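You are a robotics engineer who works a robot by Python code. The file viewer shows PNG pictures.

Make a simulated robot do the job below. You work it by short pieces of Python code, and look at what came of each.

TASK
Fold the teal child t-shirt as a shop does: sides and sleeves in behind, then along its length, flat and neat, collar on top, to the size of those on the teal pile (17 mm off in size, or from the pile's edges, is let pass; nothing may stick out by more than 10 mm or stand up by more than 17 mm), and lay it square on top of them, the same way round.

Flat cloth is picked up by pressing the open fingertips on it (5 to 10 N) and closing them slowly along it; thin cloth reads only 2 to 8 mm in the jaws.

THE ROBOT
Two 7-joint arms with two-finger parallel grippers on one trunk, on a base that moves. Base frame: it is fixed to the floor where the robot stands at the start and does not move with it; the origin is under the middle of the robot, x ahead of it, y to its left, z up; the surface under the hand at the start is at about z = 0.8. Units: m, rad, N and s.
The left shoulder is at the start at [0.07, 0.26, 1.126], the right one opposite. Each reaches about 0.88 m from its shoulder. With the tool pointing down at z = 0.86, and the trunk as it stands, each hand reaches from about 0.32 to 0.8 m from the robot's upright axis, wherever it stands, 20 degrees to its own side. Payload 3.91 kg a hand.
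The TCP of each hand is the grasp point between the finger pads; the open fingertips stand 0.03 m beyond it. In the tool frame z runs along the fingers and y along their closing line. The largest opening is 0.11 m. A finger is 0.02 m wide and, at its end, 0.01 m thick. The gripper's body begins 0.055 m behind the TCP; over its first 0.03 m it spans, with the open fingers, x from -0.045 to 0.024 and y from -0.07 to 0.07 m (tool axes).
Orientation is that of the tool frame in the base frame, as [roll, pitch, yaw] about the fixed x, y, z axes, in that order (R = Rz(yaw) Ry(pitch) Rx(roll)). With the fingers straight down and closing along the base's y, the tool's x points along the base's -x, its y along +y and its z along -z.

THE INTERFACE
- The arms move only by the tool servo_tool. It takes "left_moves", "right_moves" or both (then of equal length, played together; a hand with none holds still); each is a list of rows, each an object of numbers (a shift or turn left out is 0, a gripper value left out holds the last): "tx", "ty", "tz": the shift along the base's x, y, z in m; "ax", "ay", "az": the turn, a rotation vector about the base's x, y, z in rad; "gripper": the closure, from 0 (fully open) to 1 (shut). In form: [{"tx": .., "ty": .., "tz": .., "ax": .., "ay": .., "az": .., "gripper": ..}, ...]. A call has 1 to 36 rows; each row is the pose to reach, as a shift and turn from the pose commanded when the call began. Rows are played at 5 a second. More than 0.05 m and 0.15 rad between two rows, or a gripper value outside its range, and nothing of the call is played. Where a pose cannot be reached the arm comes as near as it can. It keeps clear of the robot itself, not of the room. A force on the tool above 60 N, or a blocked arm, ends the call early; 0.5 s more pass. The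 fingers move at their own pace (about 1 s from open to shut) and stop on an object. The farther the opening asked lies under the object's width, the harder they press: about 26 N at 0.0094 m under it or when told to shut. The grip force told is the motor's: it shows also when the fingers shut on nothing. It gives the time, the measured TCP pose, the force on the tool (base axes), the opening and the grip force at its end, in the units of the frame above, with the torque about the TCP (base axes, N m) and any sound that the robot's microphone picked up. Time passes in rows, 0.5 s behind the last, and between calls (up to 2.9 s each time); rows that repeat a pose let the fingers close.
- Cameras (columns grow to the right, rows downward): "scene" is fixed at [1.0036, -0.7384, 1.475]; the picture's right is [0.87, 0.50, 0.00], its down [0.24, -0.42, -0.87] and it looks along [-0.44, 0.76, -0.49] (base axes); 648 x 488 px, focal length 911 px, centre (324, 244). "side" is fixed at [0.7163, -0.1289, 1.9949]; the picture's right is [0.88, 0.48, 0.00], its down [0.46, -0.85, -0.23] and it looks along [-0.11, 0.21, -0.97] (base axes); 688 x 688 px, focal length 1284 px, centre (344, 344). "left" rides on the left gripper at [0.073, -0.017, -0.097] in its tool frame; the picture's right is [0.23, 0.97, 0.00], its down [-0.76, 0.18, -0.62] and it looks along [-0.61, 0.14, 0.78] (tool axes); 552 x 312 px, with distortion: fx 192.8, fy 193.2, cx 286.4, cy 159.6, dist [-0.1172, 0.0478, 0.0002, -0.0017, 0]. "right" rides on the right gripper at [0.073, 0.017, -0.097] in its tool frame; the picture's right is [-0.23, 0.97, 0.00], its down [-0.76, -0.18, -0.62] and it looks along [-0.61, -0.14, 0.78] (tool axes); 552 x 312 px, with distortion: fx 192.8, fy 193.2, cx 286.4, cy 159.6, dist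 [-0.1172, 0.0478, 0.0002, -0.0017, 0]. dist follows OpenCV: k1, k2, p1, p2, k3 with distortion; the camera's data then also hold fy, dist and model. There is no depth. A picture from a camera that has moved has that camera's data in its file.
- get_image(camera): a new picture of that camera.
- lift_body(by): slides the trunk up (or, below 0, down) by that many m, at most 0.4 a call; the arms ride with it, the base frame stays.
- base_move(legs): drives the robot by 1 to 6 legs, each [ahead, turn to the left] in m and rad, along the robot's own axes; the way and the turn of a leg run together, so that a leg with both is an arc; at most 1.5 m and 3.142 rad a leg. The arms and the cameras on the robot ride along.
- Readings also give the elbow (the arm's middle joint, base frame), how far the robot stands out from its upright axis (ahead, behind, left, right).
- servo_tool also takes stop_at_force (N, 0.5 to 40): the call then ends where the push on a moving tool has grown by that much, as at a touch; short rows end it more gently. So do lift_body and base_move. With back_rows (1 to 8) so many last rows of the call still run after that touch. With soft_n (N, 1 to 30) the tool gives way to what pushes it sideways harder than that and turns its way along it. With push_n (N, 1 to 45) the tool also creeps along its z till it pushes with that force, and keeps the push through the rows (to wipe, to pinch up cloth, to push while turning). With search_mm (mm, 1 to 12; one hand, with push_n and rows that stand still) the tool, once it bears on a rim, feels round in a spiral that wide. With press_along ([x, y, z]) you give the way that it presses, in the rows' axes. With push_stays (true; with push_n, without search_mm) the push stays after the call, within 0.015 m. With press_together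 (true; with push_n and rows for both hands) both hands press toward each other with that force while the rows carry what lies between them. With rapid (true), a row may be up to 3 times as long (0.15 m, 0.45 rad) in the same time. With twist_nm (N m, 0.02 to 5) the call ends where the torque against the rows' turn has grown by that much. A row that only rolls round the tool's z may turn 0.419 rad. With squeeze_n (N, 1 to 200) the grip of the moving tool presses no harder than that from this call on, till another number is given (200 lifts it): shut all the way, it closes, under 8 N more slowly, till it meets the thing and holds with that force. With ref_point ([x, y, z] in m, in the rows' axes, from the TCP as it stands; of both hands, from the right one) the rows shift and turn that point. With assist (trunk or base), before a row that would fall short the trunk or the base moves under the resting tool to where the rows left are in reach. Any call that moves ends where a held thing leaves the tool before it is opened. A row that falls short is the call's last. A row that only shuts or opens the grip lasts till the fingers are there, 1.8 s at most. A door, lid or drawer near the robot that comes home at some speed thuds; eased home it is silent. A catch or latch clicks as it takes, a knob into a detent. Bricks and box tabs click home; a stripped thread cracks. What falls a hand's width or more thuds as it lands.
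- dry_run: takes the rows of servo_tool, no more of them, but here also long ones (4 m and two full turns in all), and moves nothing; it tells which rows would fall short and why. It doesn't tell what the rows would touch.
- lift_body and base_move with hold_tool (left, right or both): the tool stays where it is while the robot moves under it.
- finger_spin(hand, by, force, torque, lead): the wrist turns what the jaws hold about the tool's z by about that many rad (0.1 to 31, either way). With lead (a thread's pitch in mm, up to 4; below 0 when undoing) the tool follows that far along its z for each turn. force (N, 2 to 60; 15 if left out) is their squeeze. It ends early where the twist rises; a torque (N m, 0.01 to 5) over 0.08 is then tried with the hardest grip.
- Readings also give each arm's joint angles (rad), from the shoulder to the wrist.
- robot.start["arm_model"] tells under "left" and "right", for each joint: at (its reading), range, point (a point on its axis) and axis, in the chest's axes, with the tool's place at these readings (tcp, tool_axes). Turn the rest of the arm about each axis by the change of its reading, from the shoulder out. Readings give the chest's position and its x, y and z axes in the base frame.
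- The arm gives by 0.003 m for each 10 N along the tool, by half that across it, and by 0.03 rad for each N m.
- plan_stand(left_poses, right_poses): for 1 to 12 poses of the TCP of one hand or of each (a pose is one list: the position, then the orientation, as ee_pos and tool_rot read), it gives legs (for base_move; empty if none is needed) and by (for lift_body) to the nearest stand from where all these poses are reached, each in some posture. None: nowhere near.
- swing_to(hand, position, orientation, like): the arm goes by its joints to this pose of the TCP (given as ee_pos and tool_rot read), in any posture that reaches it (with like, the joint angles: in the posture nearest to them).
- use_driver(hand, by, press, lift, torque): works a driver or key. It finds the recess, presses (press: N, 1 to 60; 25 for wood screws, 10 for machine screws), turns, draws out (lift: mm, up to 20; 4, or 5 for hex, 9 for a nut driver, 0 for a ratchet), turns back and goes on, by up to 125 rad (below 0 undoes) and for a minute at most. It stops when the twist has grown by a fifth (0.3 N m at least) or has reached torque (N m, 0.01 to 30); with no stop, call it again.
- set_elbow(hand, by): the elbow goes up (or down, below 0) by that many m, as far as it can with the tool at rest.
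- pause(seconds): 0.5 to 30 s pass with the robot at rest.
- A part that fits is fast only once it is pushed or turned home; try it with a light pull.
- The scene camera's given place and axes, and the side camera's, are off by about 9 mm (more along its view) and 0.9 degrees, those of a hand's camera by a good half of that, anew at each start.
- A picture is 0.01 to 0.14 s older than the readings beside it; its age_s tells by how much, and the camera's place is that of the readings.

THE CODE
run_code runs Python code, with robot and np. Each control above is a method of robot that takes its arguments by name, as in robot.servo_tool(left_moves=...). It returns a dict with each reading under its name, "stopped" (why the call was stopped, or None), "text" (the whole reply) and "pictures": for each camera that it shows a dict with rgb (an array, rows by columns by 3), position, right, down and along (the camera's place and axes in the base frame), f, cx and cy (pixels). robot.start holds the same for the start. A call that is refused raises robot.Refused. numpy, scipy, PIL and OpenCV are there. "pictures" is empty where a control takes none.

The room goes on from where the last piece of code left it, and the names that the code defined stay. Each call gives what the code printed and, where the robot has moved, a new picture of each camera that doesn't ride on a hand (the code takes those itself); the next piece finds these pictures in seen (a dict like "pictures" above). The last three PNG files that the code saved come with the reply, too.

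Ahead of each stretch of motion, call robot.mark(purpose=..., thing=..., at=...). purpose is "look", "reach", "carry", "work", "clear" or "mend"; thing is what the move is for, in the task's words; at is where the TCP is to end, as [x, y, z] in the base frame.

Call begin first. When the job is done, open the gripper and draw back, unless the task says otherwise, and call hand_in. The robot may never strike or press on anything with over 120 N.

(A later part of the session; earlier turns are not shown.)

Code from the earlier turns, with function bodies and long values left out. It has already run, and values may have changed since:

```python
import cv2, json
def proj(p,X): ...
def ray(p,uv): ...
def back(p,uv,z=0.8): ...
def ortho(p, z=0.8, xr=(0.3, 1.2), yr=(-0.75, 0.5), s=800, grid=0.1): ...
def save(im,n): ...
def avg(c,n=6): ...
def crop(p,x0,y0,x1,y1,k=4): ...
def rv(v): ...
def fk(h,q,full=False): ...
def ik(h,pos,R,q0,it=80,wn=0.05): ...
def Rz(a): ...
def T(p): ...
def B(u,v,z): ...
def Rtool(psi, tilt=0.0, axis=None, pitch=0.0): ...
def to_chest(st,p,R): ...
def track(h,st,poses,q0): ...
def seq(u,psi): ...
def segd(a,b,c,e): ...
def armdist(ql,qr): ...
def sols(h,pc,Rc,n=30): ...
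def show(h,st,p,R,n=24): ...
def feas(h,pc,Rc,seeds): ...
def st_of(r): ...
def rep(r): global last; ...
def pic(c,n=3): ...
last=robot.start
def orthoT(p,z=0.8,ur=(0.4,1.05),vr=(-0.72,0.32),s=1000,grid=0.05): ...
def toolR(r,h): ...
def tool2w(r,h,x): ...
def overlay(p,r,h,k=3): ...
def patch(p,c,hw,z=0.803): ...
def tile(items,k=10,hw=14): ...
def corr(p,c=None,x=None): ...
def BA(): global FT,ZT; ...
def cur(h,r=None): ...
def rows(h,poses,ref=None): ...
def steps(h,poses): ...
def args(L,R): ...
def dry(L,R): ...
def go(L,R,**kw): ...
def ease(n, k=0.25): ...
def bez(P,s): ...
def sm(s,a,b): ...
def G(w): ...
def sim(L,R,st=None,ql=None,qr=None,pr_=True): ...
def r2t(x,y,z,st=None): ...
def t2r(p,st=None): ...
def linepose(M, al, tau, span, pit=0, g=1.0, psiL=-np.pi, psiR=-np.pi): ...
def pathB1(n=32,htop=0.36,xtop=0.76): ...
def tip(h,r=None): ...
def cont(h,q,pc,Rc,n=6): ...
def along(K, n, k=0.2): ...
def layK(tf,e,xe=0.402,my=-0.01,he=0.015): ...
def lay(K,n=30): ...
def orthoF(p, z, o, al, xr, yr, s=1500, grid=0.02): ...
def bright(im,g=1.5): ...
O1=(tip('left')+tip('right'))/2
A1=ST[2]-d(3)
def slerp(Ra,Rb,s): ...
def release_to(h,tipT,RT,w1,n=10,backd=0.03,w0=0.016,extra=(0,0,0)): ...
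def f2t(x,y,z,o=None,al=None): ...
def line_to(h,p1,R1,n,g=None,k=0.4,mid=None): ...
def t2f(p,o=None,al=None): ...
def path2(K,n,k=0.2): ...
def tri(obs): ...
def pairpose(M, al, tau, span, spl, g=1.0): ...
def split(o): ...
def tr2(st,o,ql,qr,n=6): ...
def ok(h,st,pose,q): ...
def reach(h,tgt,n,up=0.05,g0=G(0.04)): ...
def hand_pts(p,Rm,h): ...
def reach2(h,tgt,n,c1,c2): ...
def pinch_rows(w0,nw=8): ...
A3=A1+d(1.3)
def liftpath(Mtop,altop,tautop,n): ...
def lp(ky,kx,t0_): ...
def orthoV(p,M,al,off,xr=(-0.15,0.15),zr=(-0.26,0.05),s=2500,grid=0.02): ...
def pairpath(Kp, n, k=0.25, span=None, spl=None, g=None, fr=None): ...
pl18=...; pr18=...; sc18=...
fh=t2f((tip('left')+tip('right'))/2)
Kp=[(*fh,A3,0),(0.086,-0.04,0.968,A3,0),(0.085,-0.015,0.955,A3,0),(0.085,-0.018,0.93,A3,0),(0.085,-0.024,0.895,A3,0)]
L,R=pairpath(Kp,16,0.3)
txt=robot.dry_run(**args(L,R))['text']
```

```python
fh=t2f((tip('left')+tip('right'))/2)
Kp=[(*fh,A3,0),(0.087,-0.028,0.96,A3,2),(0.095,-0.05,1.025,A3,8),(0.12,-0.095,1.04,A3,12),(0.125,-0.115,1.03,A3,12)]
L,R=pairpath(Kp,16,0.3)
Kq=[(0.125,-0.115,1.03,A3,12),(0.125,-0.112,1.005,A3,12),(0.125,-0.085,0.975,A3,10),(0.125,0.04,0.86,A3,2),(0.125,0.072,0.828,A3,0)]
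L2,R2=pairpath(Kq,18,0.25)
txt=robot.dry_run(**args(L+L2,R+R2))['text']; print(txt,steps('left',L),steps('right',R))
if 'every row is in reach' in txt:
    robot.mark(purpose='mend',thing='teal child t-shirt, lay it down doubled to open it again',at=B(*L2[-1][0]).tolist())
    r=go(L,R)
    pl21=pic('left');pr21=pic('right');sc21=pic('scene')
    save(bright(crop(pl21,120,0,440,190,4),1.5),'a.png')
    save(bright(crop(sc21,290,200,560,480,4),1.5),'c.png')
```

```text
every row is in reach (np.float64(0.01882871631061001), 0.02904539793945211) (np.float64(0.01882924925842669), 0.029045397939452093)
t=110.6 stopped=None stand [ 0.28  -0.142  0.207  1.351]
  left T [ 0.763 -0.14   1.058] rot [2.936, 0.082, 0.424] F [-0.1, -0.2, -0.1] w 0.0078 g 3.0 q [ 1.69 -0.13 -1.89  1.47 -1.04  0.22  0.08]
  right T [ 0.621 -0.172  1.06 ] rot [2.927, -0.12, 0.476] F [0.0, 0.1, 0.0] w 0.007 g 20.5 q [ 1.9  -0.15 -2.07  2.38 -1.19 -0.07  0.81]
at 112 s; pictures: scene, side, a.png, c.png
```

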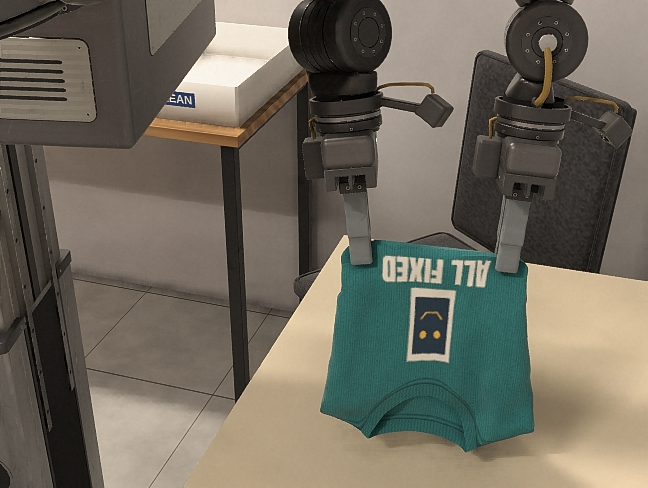

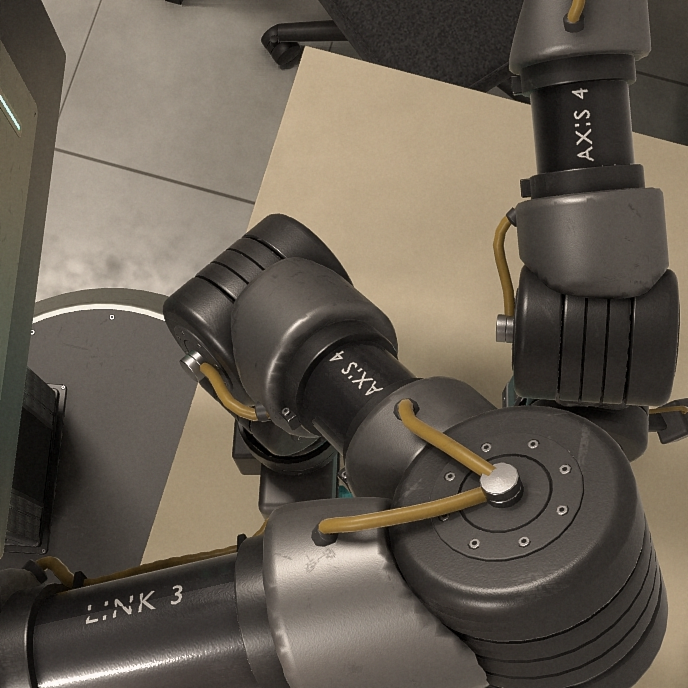

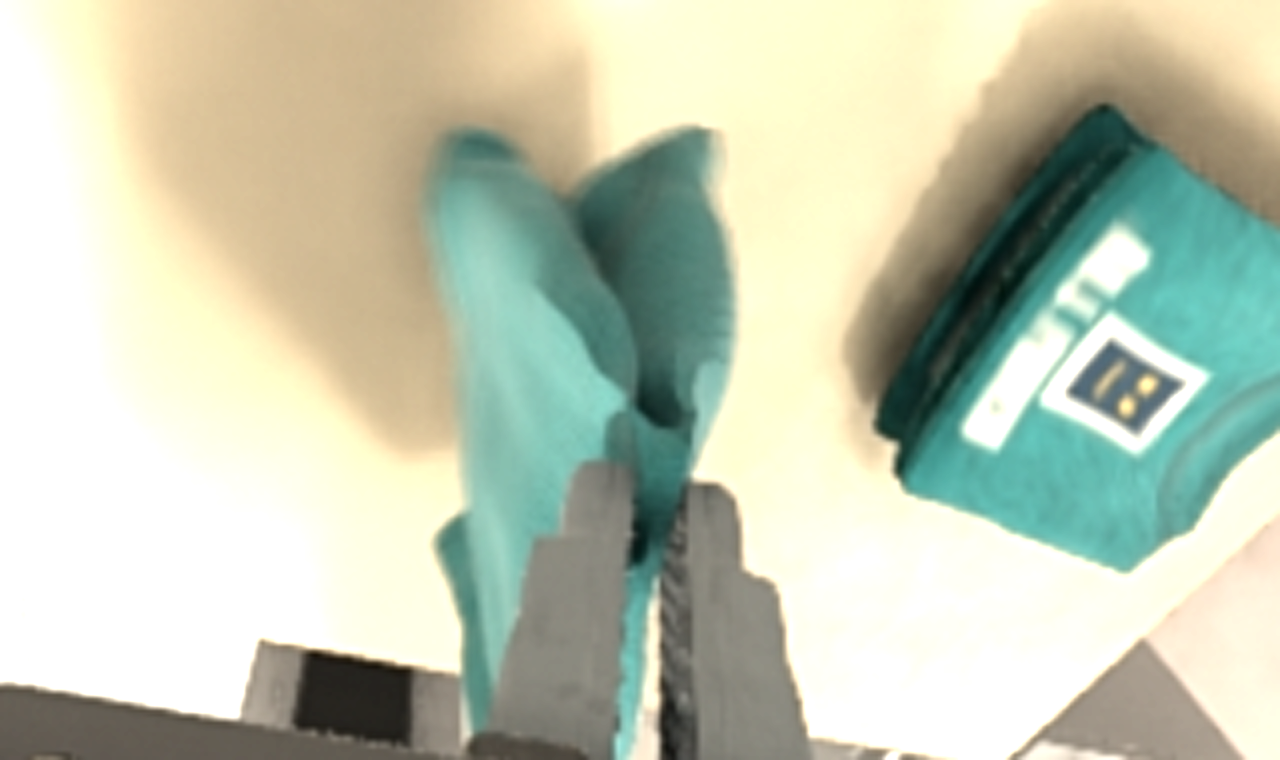

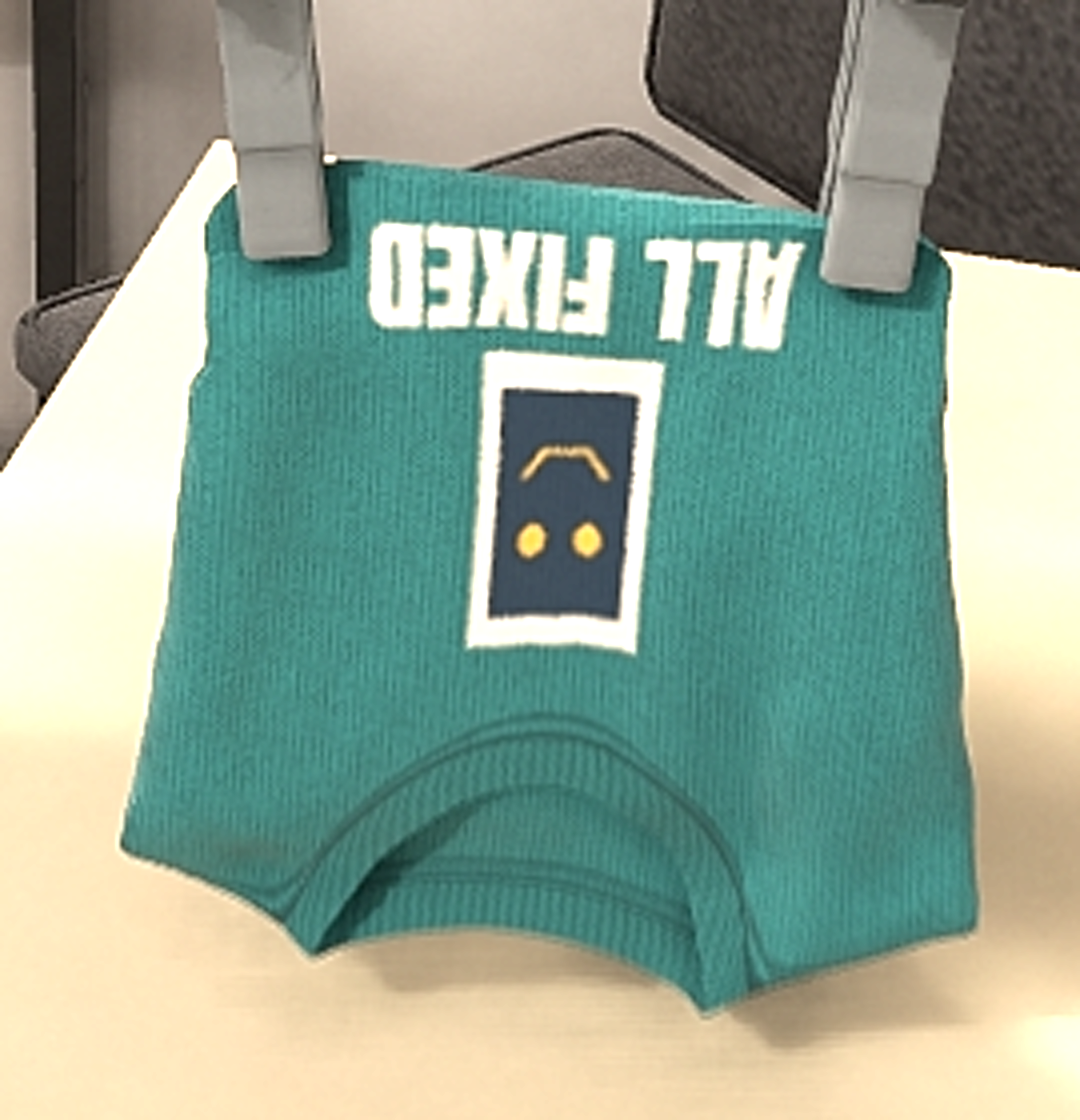

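```python
fh=t2f((tip('left')+tip('right'))/2)
Kq=[(*fh,A3,12),(0.125,-0.112,1.003,A3,12),(0.125,-0.085,0.975,A3,10),(0.125,0.035,0.86,A3,2),(0.125,0.066,0.832,A3,0)]
L,R=pairpath(Kq,20,0.25)
txt=robot.dry_run(**args(L,R))['text']; print(txt,steps('left',L),steps('right',R))
if 'every row is in reach' in txt:
    r=go(L,R)
    pl22=pic('left');pr22=pic('right');sc22=pic('scene')
    save(bright(crop(pl22,100,0,552,200,3),1.4),'a.png')
    save(bright(crop(pr22,100,0,552,200,3),1.4),'b.png')
    save(bright(crop(sc22,290,250,560,488,4),1.5),'c.png')
```

```text
every row is in reach (np.float64(0.017386251463988926), 0.01782171321330885) (np.float64(0.017387914379951536), 0.01782171321330885)
t=116.1 stopped=None stand [ 0.28  -0.142  0.207  1.35 ]
  left T [0.728 0.032 0.862] rot [3.14, 0.087, 0.442] F [-0.1, -0.2, -0.1] w 0.0078 g 3.4 q [ 1.4   0.06 -2.19  1.43 -0.94  0.01 -0.16]
  right T [ 0.586 -0.001  0.862] rot [-3.138, -0.12, 0.442] F [0.5, -0.5, 0.1] w 0.007 g 20.4 q [ 1.24 -0.32 -2.09  1.58 -1.2  -0.43  0.34]
at 116 s; pictures: scene, side, a.png, b.png, c.png
```

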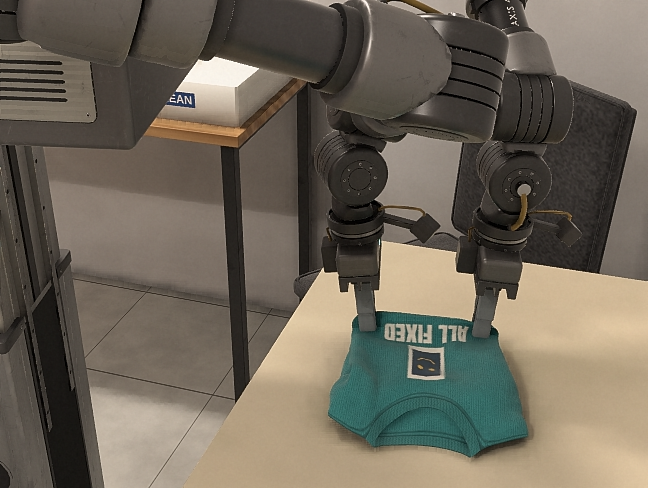

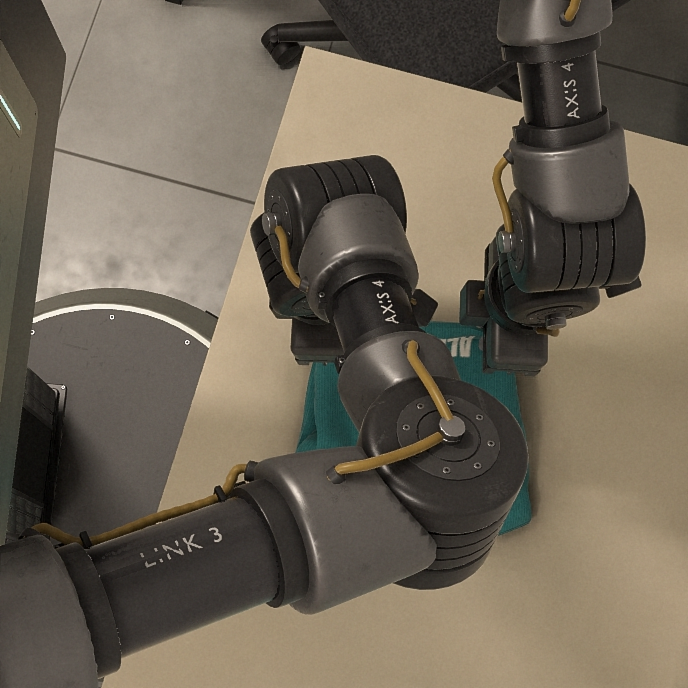

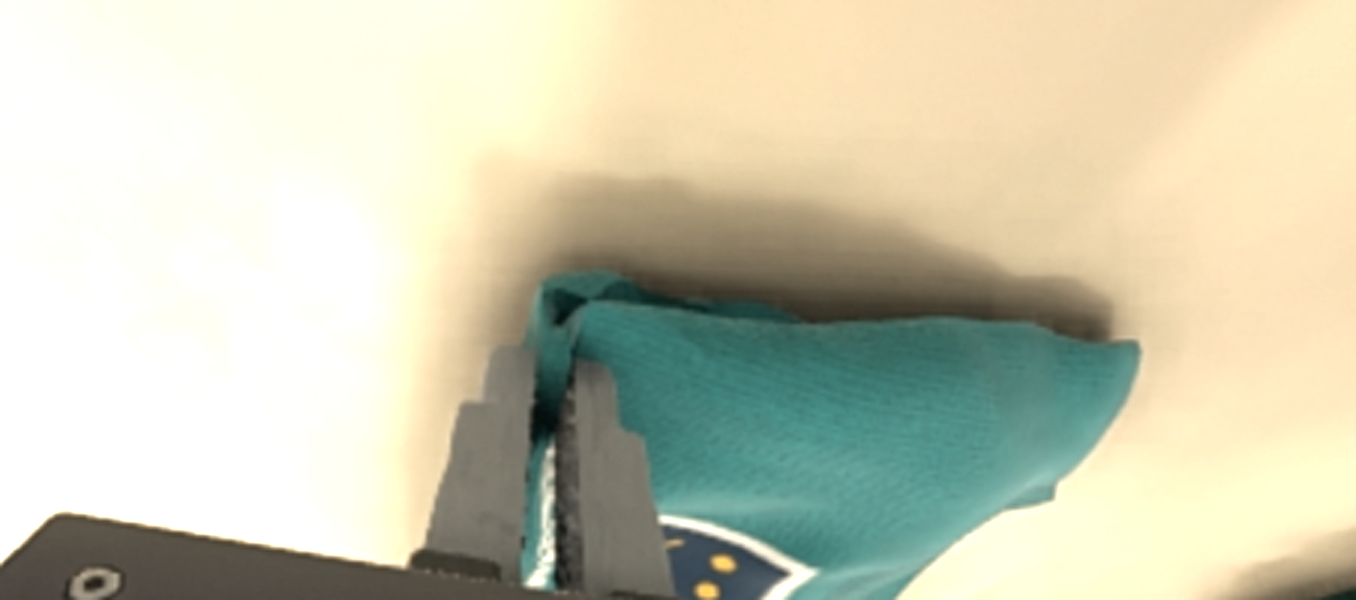

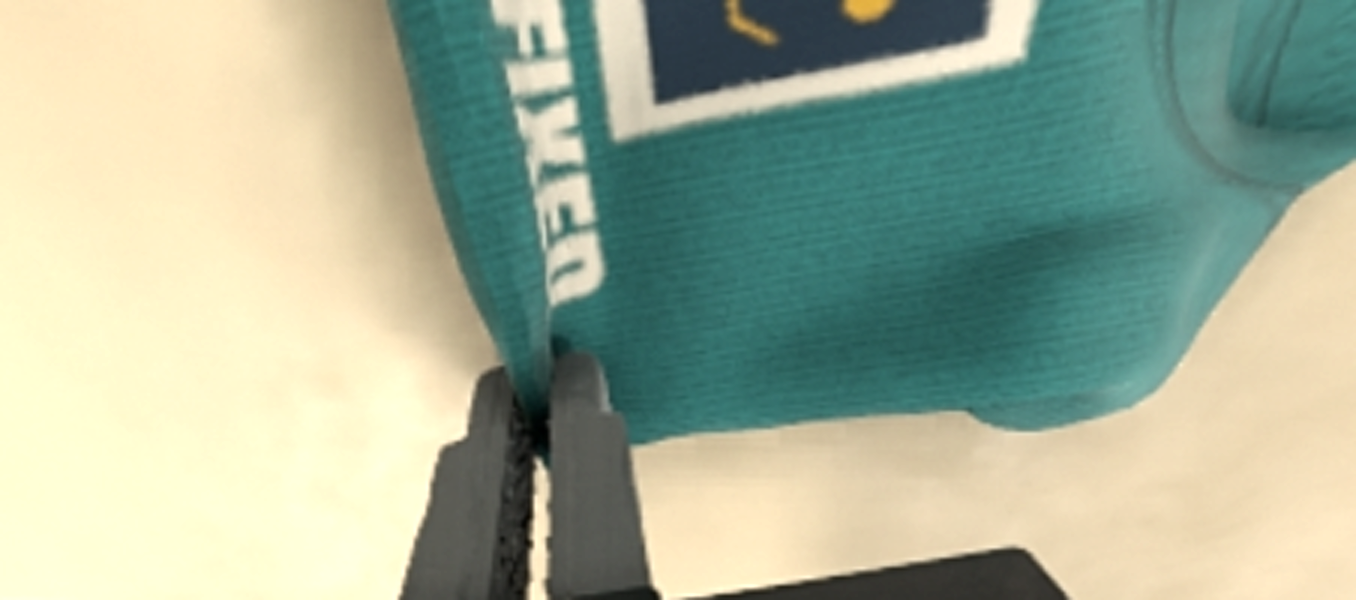

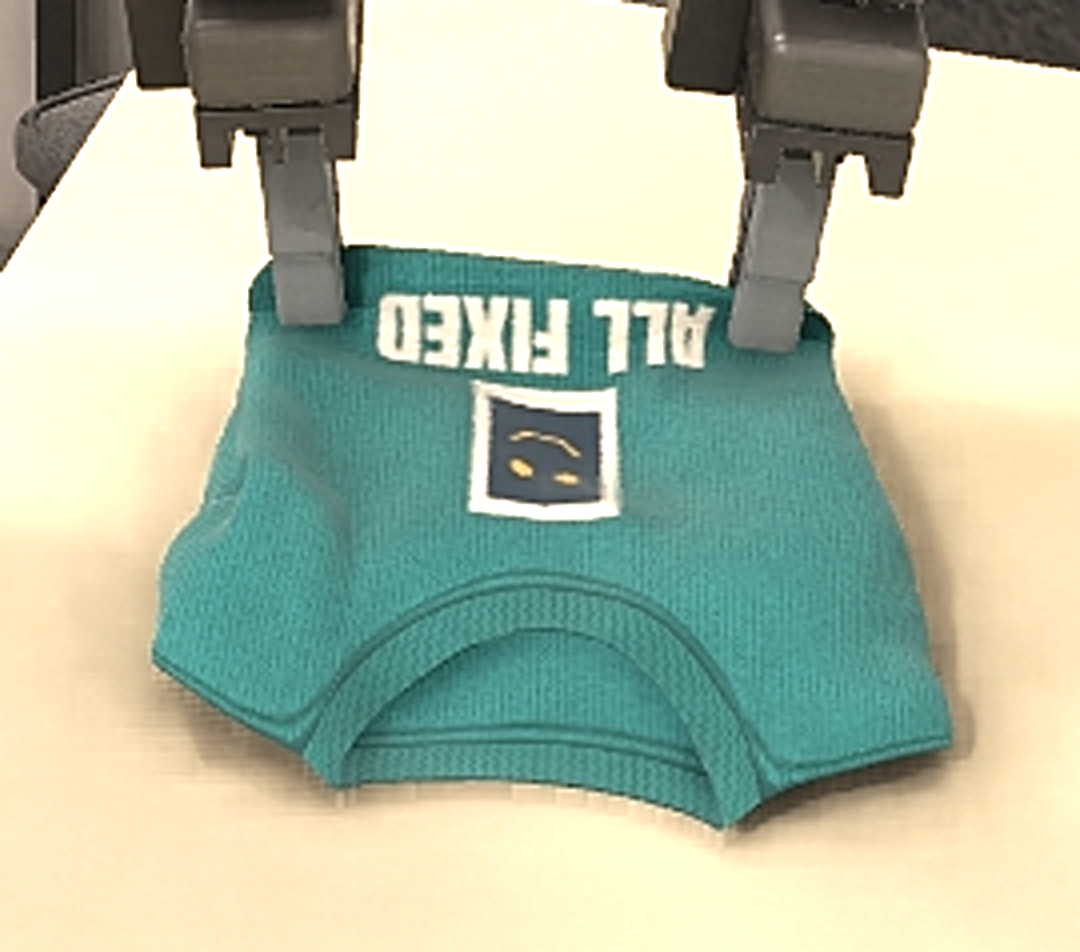

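```python
ST=st_of(last)
Rv=Rz(A1-np.pi/2)@Rtool(-np.pi)
def rel_go(h,ctrl,RT,n,w1,r0=0.2,w0=0.02):
    p0,Ra=cur(h); t0=p0+Ra[:,2]*0.03; o=[(p0,Ra,G(w0)),(p0+[0,0,0.002],Ra,G(w0+0.01))]
    for s,s2 in zip(ease(n,0.3),ease(n,0.12)):
        t=bez([t0+[0,0,0.002],t0+[0,0,0.07]]+list(ctrl),s); Rm=slerp(Ra,RT,float(np.clip((s2-r0)/(1-r0),0,1)))
        o.append((t-Rm[:,2]*0.03,Rm,G(w0+0.01+(w1-w0-0.01)*sm(s,0.3,0.9))))
    return o
L=rel_go('left',[f2t(0.235,0.04,0.93),f2t(0.24,-0.06,0.91),f2t(0.225,-0.10,0.88)],Rv,20,0.04,0.25)
R=rel_go('right',[f2t(0.02,-0.05,0.93),f2t(0.02,-0.24,0.95),f2t(0.07,-0.33,0.96)],Rv,20,0.04,0.25)
txt=robot.dry_run(**args(L,R))['text']; print(txt,steps('left',L),steps('right',R)); _=sim(L,R)
def clear(L,R): return [round(float(np.linalg.norm(hand_pts(a[0],a[1],'left')[:,None]-hand_pts(b[0],b[1],'right')[None],axis=2).min()),3) for a,b in zip(L,R)]
cl=clear(L,R); print(cl)
if 'every row is in reach' in txt and min(cl)>0.017:
    robot.mark(purpose='mend',thing='teal child t-shirt, reach the far shoulder corner to open it',at=B(*L[-1][0]).tolist())
    r=go(L,R)
    pl23=pic('left');pr23=pic('right');sc23=pic('scene');sd23=pic('side')
    save(np.vstack([crop(pl23,0,0,552,220,2),crop(pr23,0,0,552,220,2)]),'b.png')
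    save(bright(crop(sc23,290,250,560,488,4),1.5),'c.png')
    save(bright(orthoF(sd23,0.815,O1,A1,(-0.02,0.30),(-0.2,0.14),2400,0.02),1.4),'a.png')
```

```text
every row is in reach (np.float64(0.01703514406956183), 0.11757040567874266) (np.float64(0.03643994789859866), 0.11770463067336624)
Lerr 0.0 Rerr 0.0 armdist 0.146 q end [ 1.34 -0.34 -1.95  0.89 -1.2   0.02 -1.87] [ 1.58  0.89 -2.04  2.35 -1.22 -0.32  1.4 ]
[0.02, 0.02, 0.02, 0.02, 0.022, 0.025, 0.03, 0.038, 0.057, 0.062, 0.082, 0.092, 0.088, 0.097, 0.113, 0.121, 0.121, 0.129, 0.144, 0.142, 0.137, 0.136]
t=121.7 stopped=None stand [ 0.28  -0.142  0.207  1.35 ]
  left T [ 0.789 -0.127  0.91 ] rot [-3.14, 0.002, -1.145] F [-0.2, 0.1, -0.2] w 0.0409 g 0.1 q [ 1.42 -0.35 -2.12  0.98 -1.08  0.14 -1.73]
  right T [ 0.685 -0.384  0.989] rot [3.14, 0.0, -1.147] F [0.4, -0.3, 0.2] w 0.0398 g 0.0 q [ 1.68  0.85 -2.2   2.36 -1.11 -0.33  1.41]
at 122 s; pictures: scene, side, b.png, c.png, a.png
```

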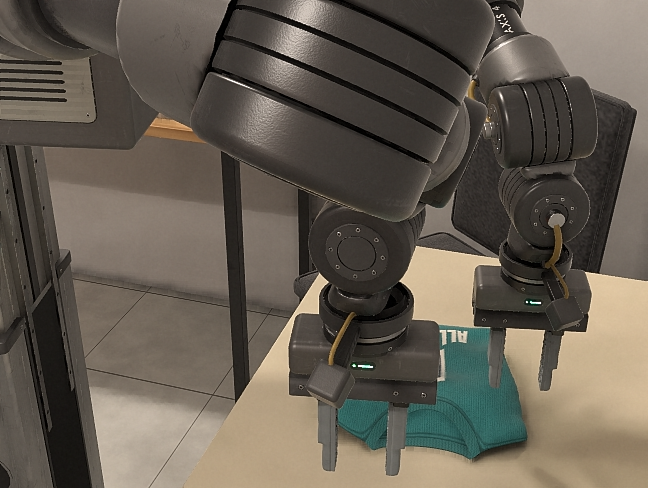

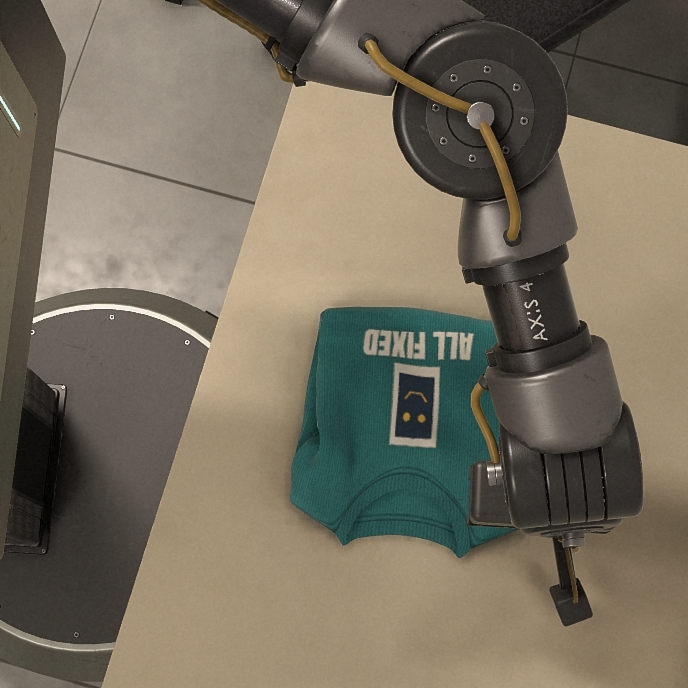

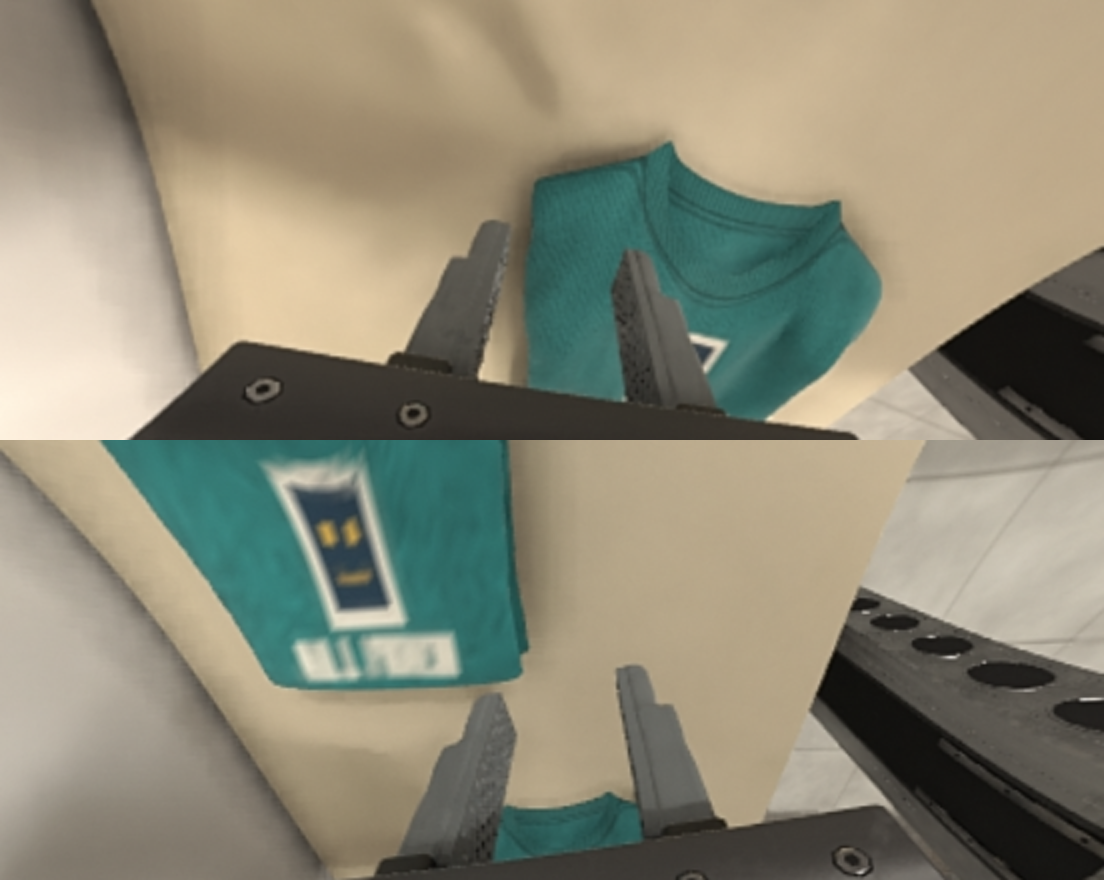

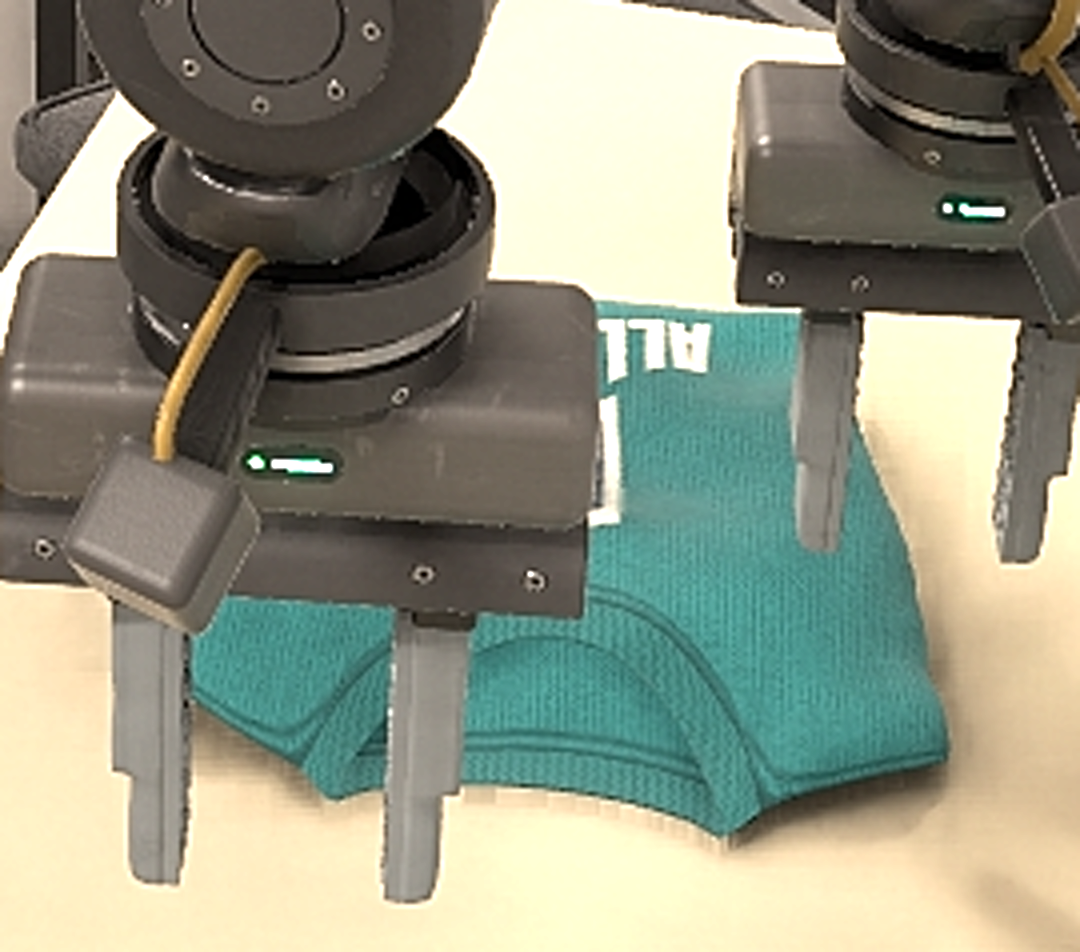

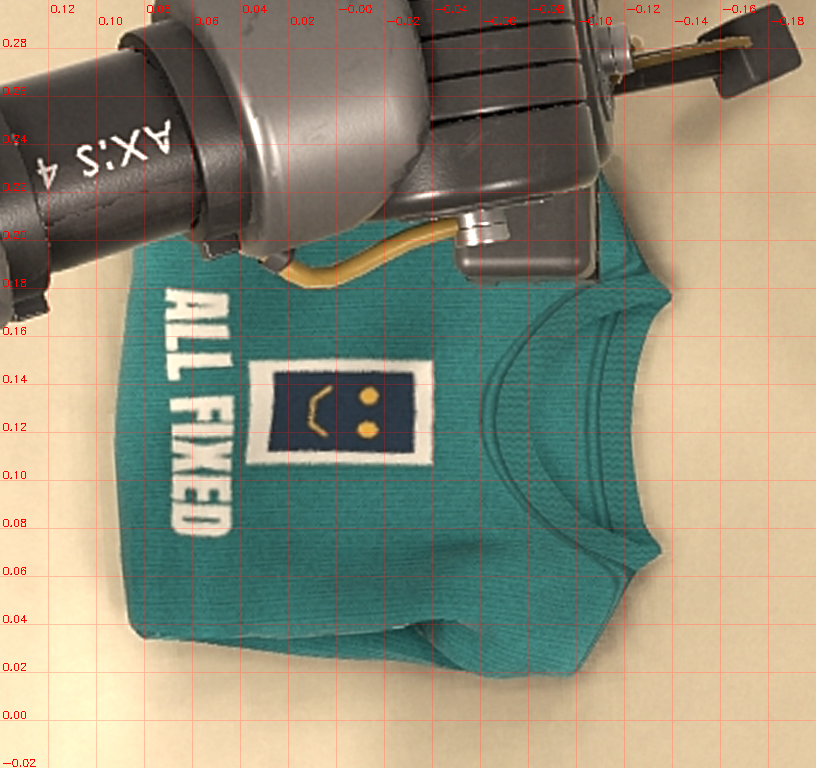

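```python
for nm,ob in [('far tip',[(sc23,(471.5,458.5)),(sd23,(462,558)),(pl23,(335,70.5))]),('near tip',[(sc23,(374,449.5)),(sd23,(343.5,545)),(pl23,(419.5,100.5))]),('far corner',[(sc23,(527,439.5)),(pl23,(267.5,91))]),('near corner',[(sc22,(328.5,415)),(sd23,(291,502))])]:
    X,e=tri(ob); print(nm,t2f(X),e)
def heightmap(pa,pb,o,al,xr,yr,zs,s=1000,win=17):
    sc=[]
    for z in zs:
        a=orthoF(pa,z,o,al,xr,yr,s,0).astype(np.float32)[...,1]; b=orthoF(pb,z,o,al,xr,yr,s,0).astype(np.float32)[...,1]
        f=lambda x:cv2.GaussianBlur(x,(0,0),1.0)-cv2.GaussianBlur(x,(0,0),3.5)
        a=f(a);b=f(b); bl=lambda x:cv2.GaussianBlur(x,(0,0),win/3)
        sc.append(bl(a*b)/np.sqrt(bl(a*a)*bl(b*b)+1e-3))
    sc=np.array(sc); return zs[sc.argmax(0)],sc.max(0)
zs=np.arange(0.8,0.845,0.001)
Hh,Cc=heightmap(pl23,sc23,O1,A1,(0.04,0.26),(-0.15,0.0),zs)
print('y:  ',np.arange(-0.0,-0.15,-0.01))
for i in range(10,220,10): print('%.2f'%(0.26-i/1000),' '.join('%3d'%round((Hh[i,j]-0.801)*1000) if Cc[i,j]>0.6 else '  .' for j in range(0,150,10)))
save(bright(crop(pl23,250,55,450,200,6),1.5),'b.png')
```

```text
far tip [ 0.18  -0.139  0.803] [array([1.5, 0.5]), array([-0.8, -0.5]), array([0.8, 0.2])]
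near tip [ 0.072 -0.134  0.802] [array([-0.6,  0.6]), array([ 1.4, -0.7]), array([ 0.8, -0. ])]
far corner [ 0.242 -0.101  0.803] [array([1.2, 0.3]), array([1.2, 0.6])]
near corner [ 0.02  -0.1    0.819] [array([0.4, 0. ]), array([-0.5,  0. ])]
y:   [-0.   -0.01 -0.02 -0.03 -0.04 -0.05 -0.06 -0.07 -0.08 -0.09 -0.1  -0.11 -0.12 -0.13 -0.14]
0.25   .   .   .   .   .   .   .   .   .   .   .   .   2  40   .
0.24   .   .   .   .   .   .   .   .   .   .   .   .   3   .   .
0.23   .   .   5   .   .   .   .   .   .   .   3   4   5   .   .
0.22   .   .   .   .   .   .   .   .   .   .   3   4   5   7   .
0.21   .   .   .   .   .   .   .   .   .   .   .   4   5   5   6
0.20   .   .   .   .   .   .   .   .   .   .   .   .   3   5   5
0.19   .   .   .   .   .   .   .   .   .   .   .   .   .   2  -1
0.18   .   .   .   .   .   .   .   .   .   .   .   .   .   .  -1
0.17   .   .   .   .   .   .   .   .   .   .   .   2   .  -1  -1
0.16   .   .   .   .   .   .   .   .  26   .   .   .  -1  -1  -1
0.15   .   .   .   .   .   .   .   .  26   .   4   .  -1  -1  -1
0.14   .   .   .   .   .   .   .   .   .   .   4   .  -1  -1  -1
0.13   .   .   .   .   .   .   .  15   .   .   4   .  -1  -1  -1
0.12   .   .   .   .   .   .   .   .   .   .   4   .   0   0   .
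0.11   .   .   .   .   .   .   .   .   .   .   .   .   0   .   .
0.10   .   .   .   .   .   .   .   .   .   .   .   .   .   .   .
0.09   .   .   .   .   .   .   .   .   .   .   .   .   .   .   .
0.08   .   .   .   .   .   .   .   .   3   .   .   .   .   .   .
0.07   .   .   .   .   .   .   .  -1   2   3   .   .   .   .   .
0.06   .   .   .   .   .   .   .   .   .   3   .   .   .   .   .
0.05   .   .   .   .   .   .   .   .   .   .   .   .   .   .   .
at 122 s; pictures: b.png
```

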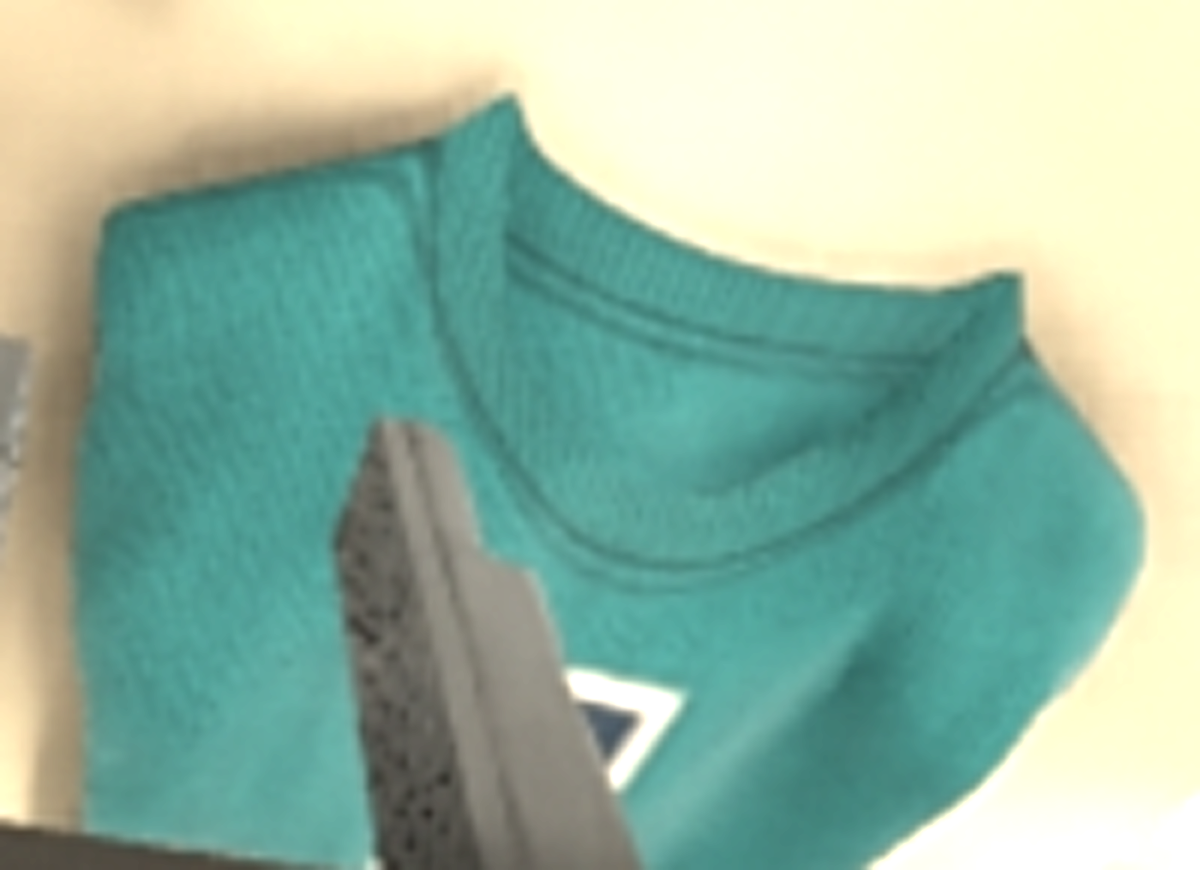

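```python
L=line_to('left',f2t(0.197,-0.110,0.846),Rv,6,mid=[f2t(0.2,-0.109,0.89)])
print(robot.dry_run(**args(L,None))['text'])
robot.mark(purpose='mend',thing='teal child t-shirt, pinch the shoulder to open it',at=B(*f2t(0.197,-0.11,0.833)).tolist())
r=go(L,None)
def pinch_rows(w0,nw=6,w1=0.012,n=5):
    ws=np.linspace(w0,w1,n+1)[1:]
    return [dict(gripper=G(w0))]*nw+[dict(gripper=G(w)) for w in ws]+[dict(gripper=1.0)]*2
r=robot.servo_tool(left_moves=pinch_rows(0.04),push_n=7,squeeze_n=25); rep(r)
pl24=pic('left');sc24=pic('scene')
save(bright(crop(pl24,180,30,480,220,4),1.5),'b.png')
```

```text
every row is in reach
t=123.5 stopped=None stand [ 0.28  -0.142  0.207  1.351]
  left T [ 0.764 -0.143  0.846] rot [-3.142, 0.002, -1.152] F [0.1, 0.0, 0.0] w 0.0378 g 0.0 q [ 1.25 -0.4  -2.14  0.85 -1.05  0.05 -1.8 ]
  right T [ 0.685 -0.384  0.99 ] rot [3.14, 0.0, -1.147] F [0.3, -0.2, -0.2] w 0.0398 g 0.1 q [ 1.68  0.85 -2.2   2.36 -1.11 -0.33  1.41]
t=131.3 stopped=None stand [ 0.28  -0.142  0.207  1.351]
  left T [ 0.764 -0.142  0.833] rot [3.136, -0.002, -1.152] F [0.0, -0.2, 8.2] w 0.0036 g 25.8 q [ 1.21 -0.42 -2.17  0.78 -1.03  0.08 -1.83]
  right T [ 0.684 -0.384  0.99 ] rot [3.14, 0.0, -1.147] F [0.8, -0.3, -0.3] w 0.0398 g 0.0 q [ 1.68  0.85 -2.2   2.36 -1.11 -0.33  1.41]
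at 132 s; pictures: scene, side, b.png
```

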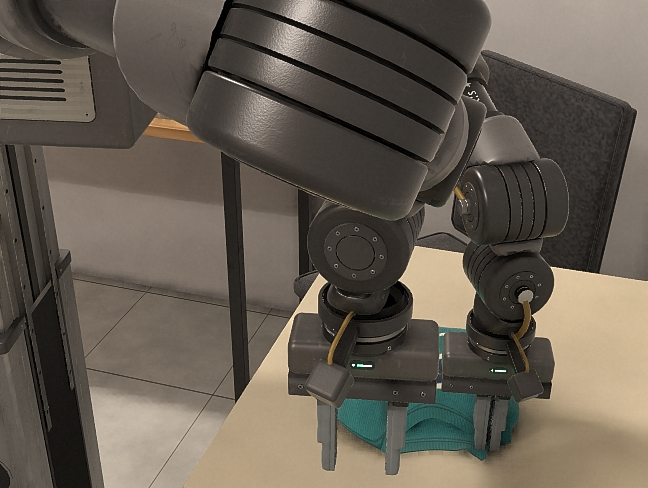

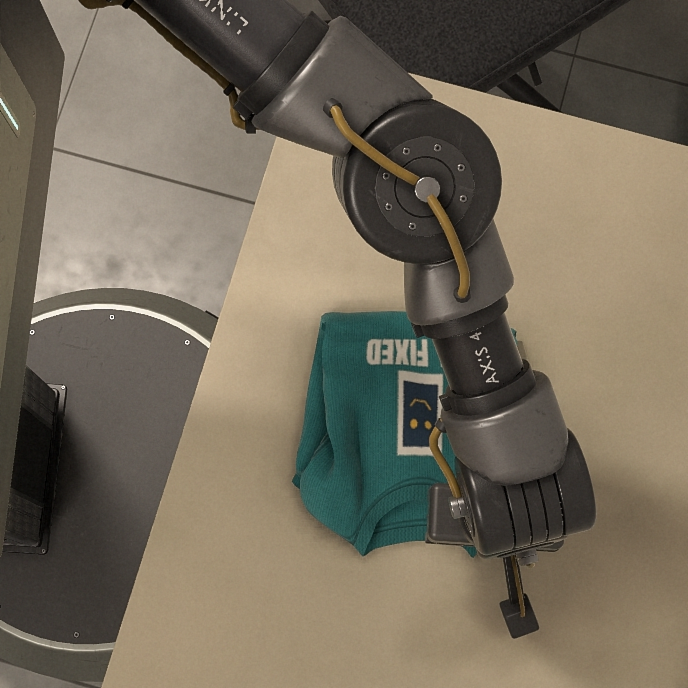

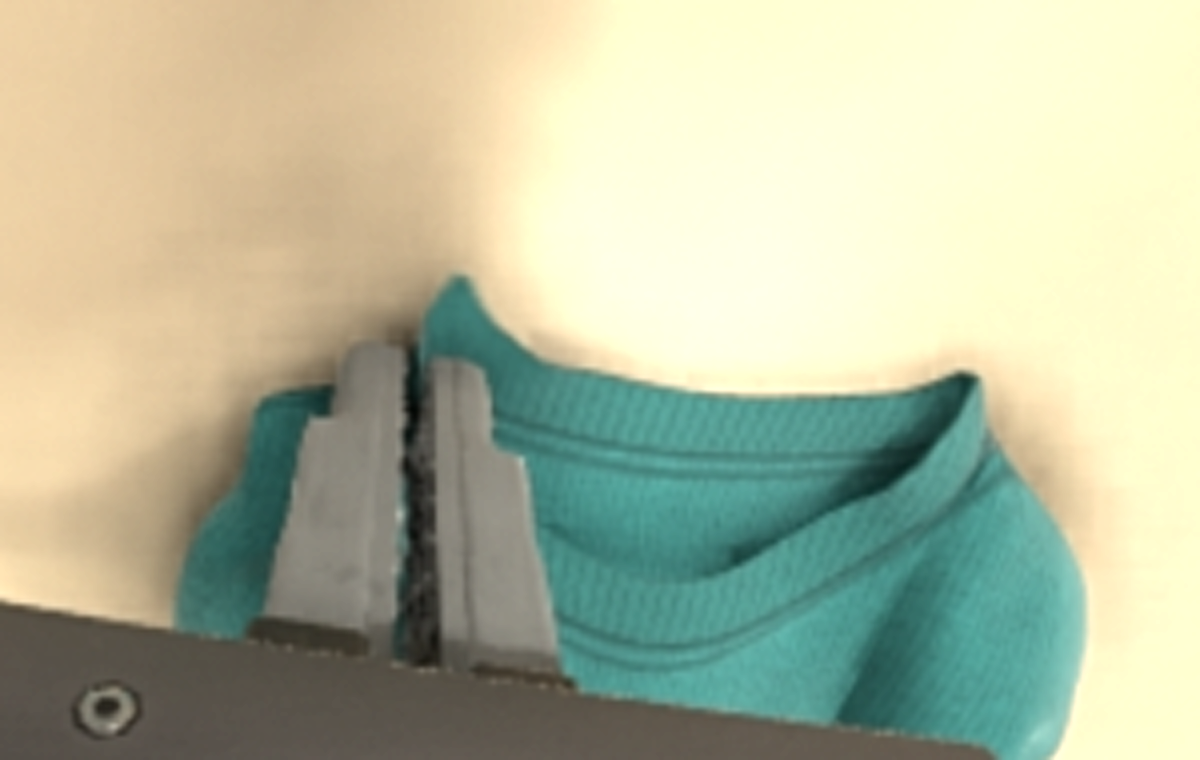

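```python
p0,Ra=cur('left'); Rv2=Rz(np.pi)@Rv
up=f2t(0.197,-0.108,0.862)
L=[(p0,Ra,G(0.02)),(p0,Ra,G(0.038)),(p0+[0,0,0.012],Ra,None),(up,Rv,None)]
L+=[(up,Rz(np.pi*s)@Rv,None) for s in np.linspace(0,1,9)[1:]]
L+=[(f2t(0.197,-0.109,0.85),Rv2,None),(f2t(0.197,-0.109,0.846),Rv2,None)]
rw=rows('left',L)
for a,b in zip(rw[3:12],rw[4:12]):
    for k in ('tx','ty','tz'): b[k]=a[k]
txt=robot.dry_run(left_moves=rw)['text']; print(txt)
if 'every row is in reach' in txt:
    robot.mark(purpose='mend',thing='teal child t-shirt, grip the shoulder anew with the hand turned',at=B(*L[-1][0]).tolist())
    r=robot.servo_tool(left_moves=rw); rep(r)
    pl25=pic('left');sc25=pic('scene')
    save(bright(crop(pl25,150,0,450,200,4),1.5),'b.png')
    save(bright(orthoF(pl25,0.806,O1,A1,(0.08,0.30),(-0.18,0.0),3000,0.02),1.4),'a.png')
```

```text
every row is in reach
t=135.9 stopped=None stand [ 0.28  -0.142  0.207  1.351]
  left T [ 0.763 -0.141  0.843] rot [-3.138, -0.002, 1.995] F [0.0, 0.0, 0.1] w 0.0375 g 0.1 q [ 0.97 -0.33 -1.32  0.64 -1.31 -0.67  0.81]
  right T [ 0.685 -0.384  0.99 ] rot [3.14, 0.0, -1.147] F [0.2, -0.3, -0.2] w 0.0398 g 0.1 q [ 1.68  0.85 -2.2   2.36 -1.11 -0.33  1.41]
at 136 s; pictures: scene, side, b.png, a.png
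```

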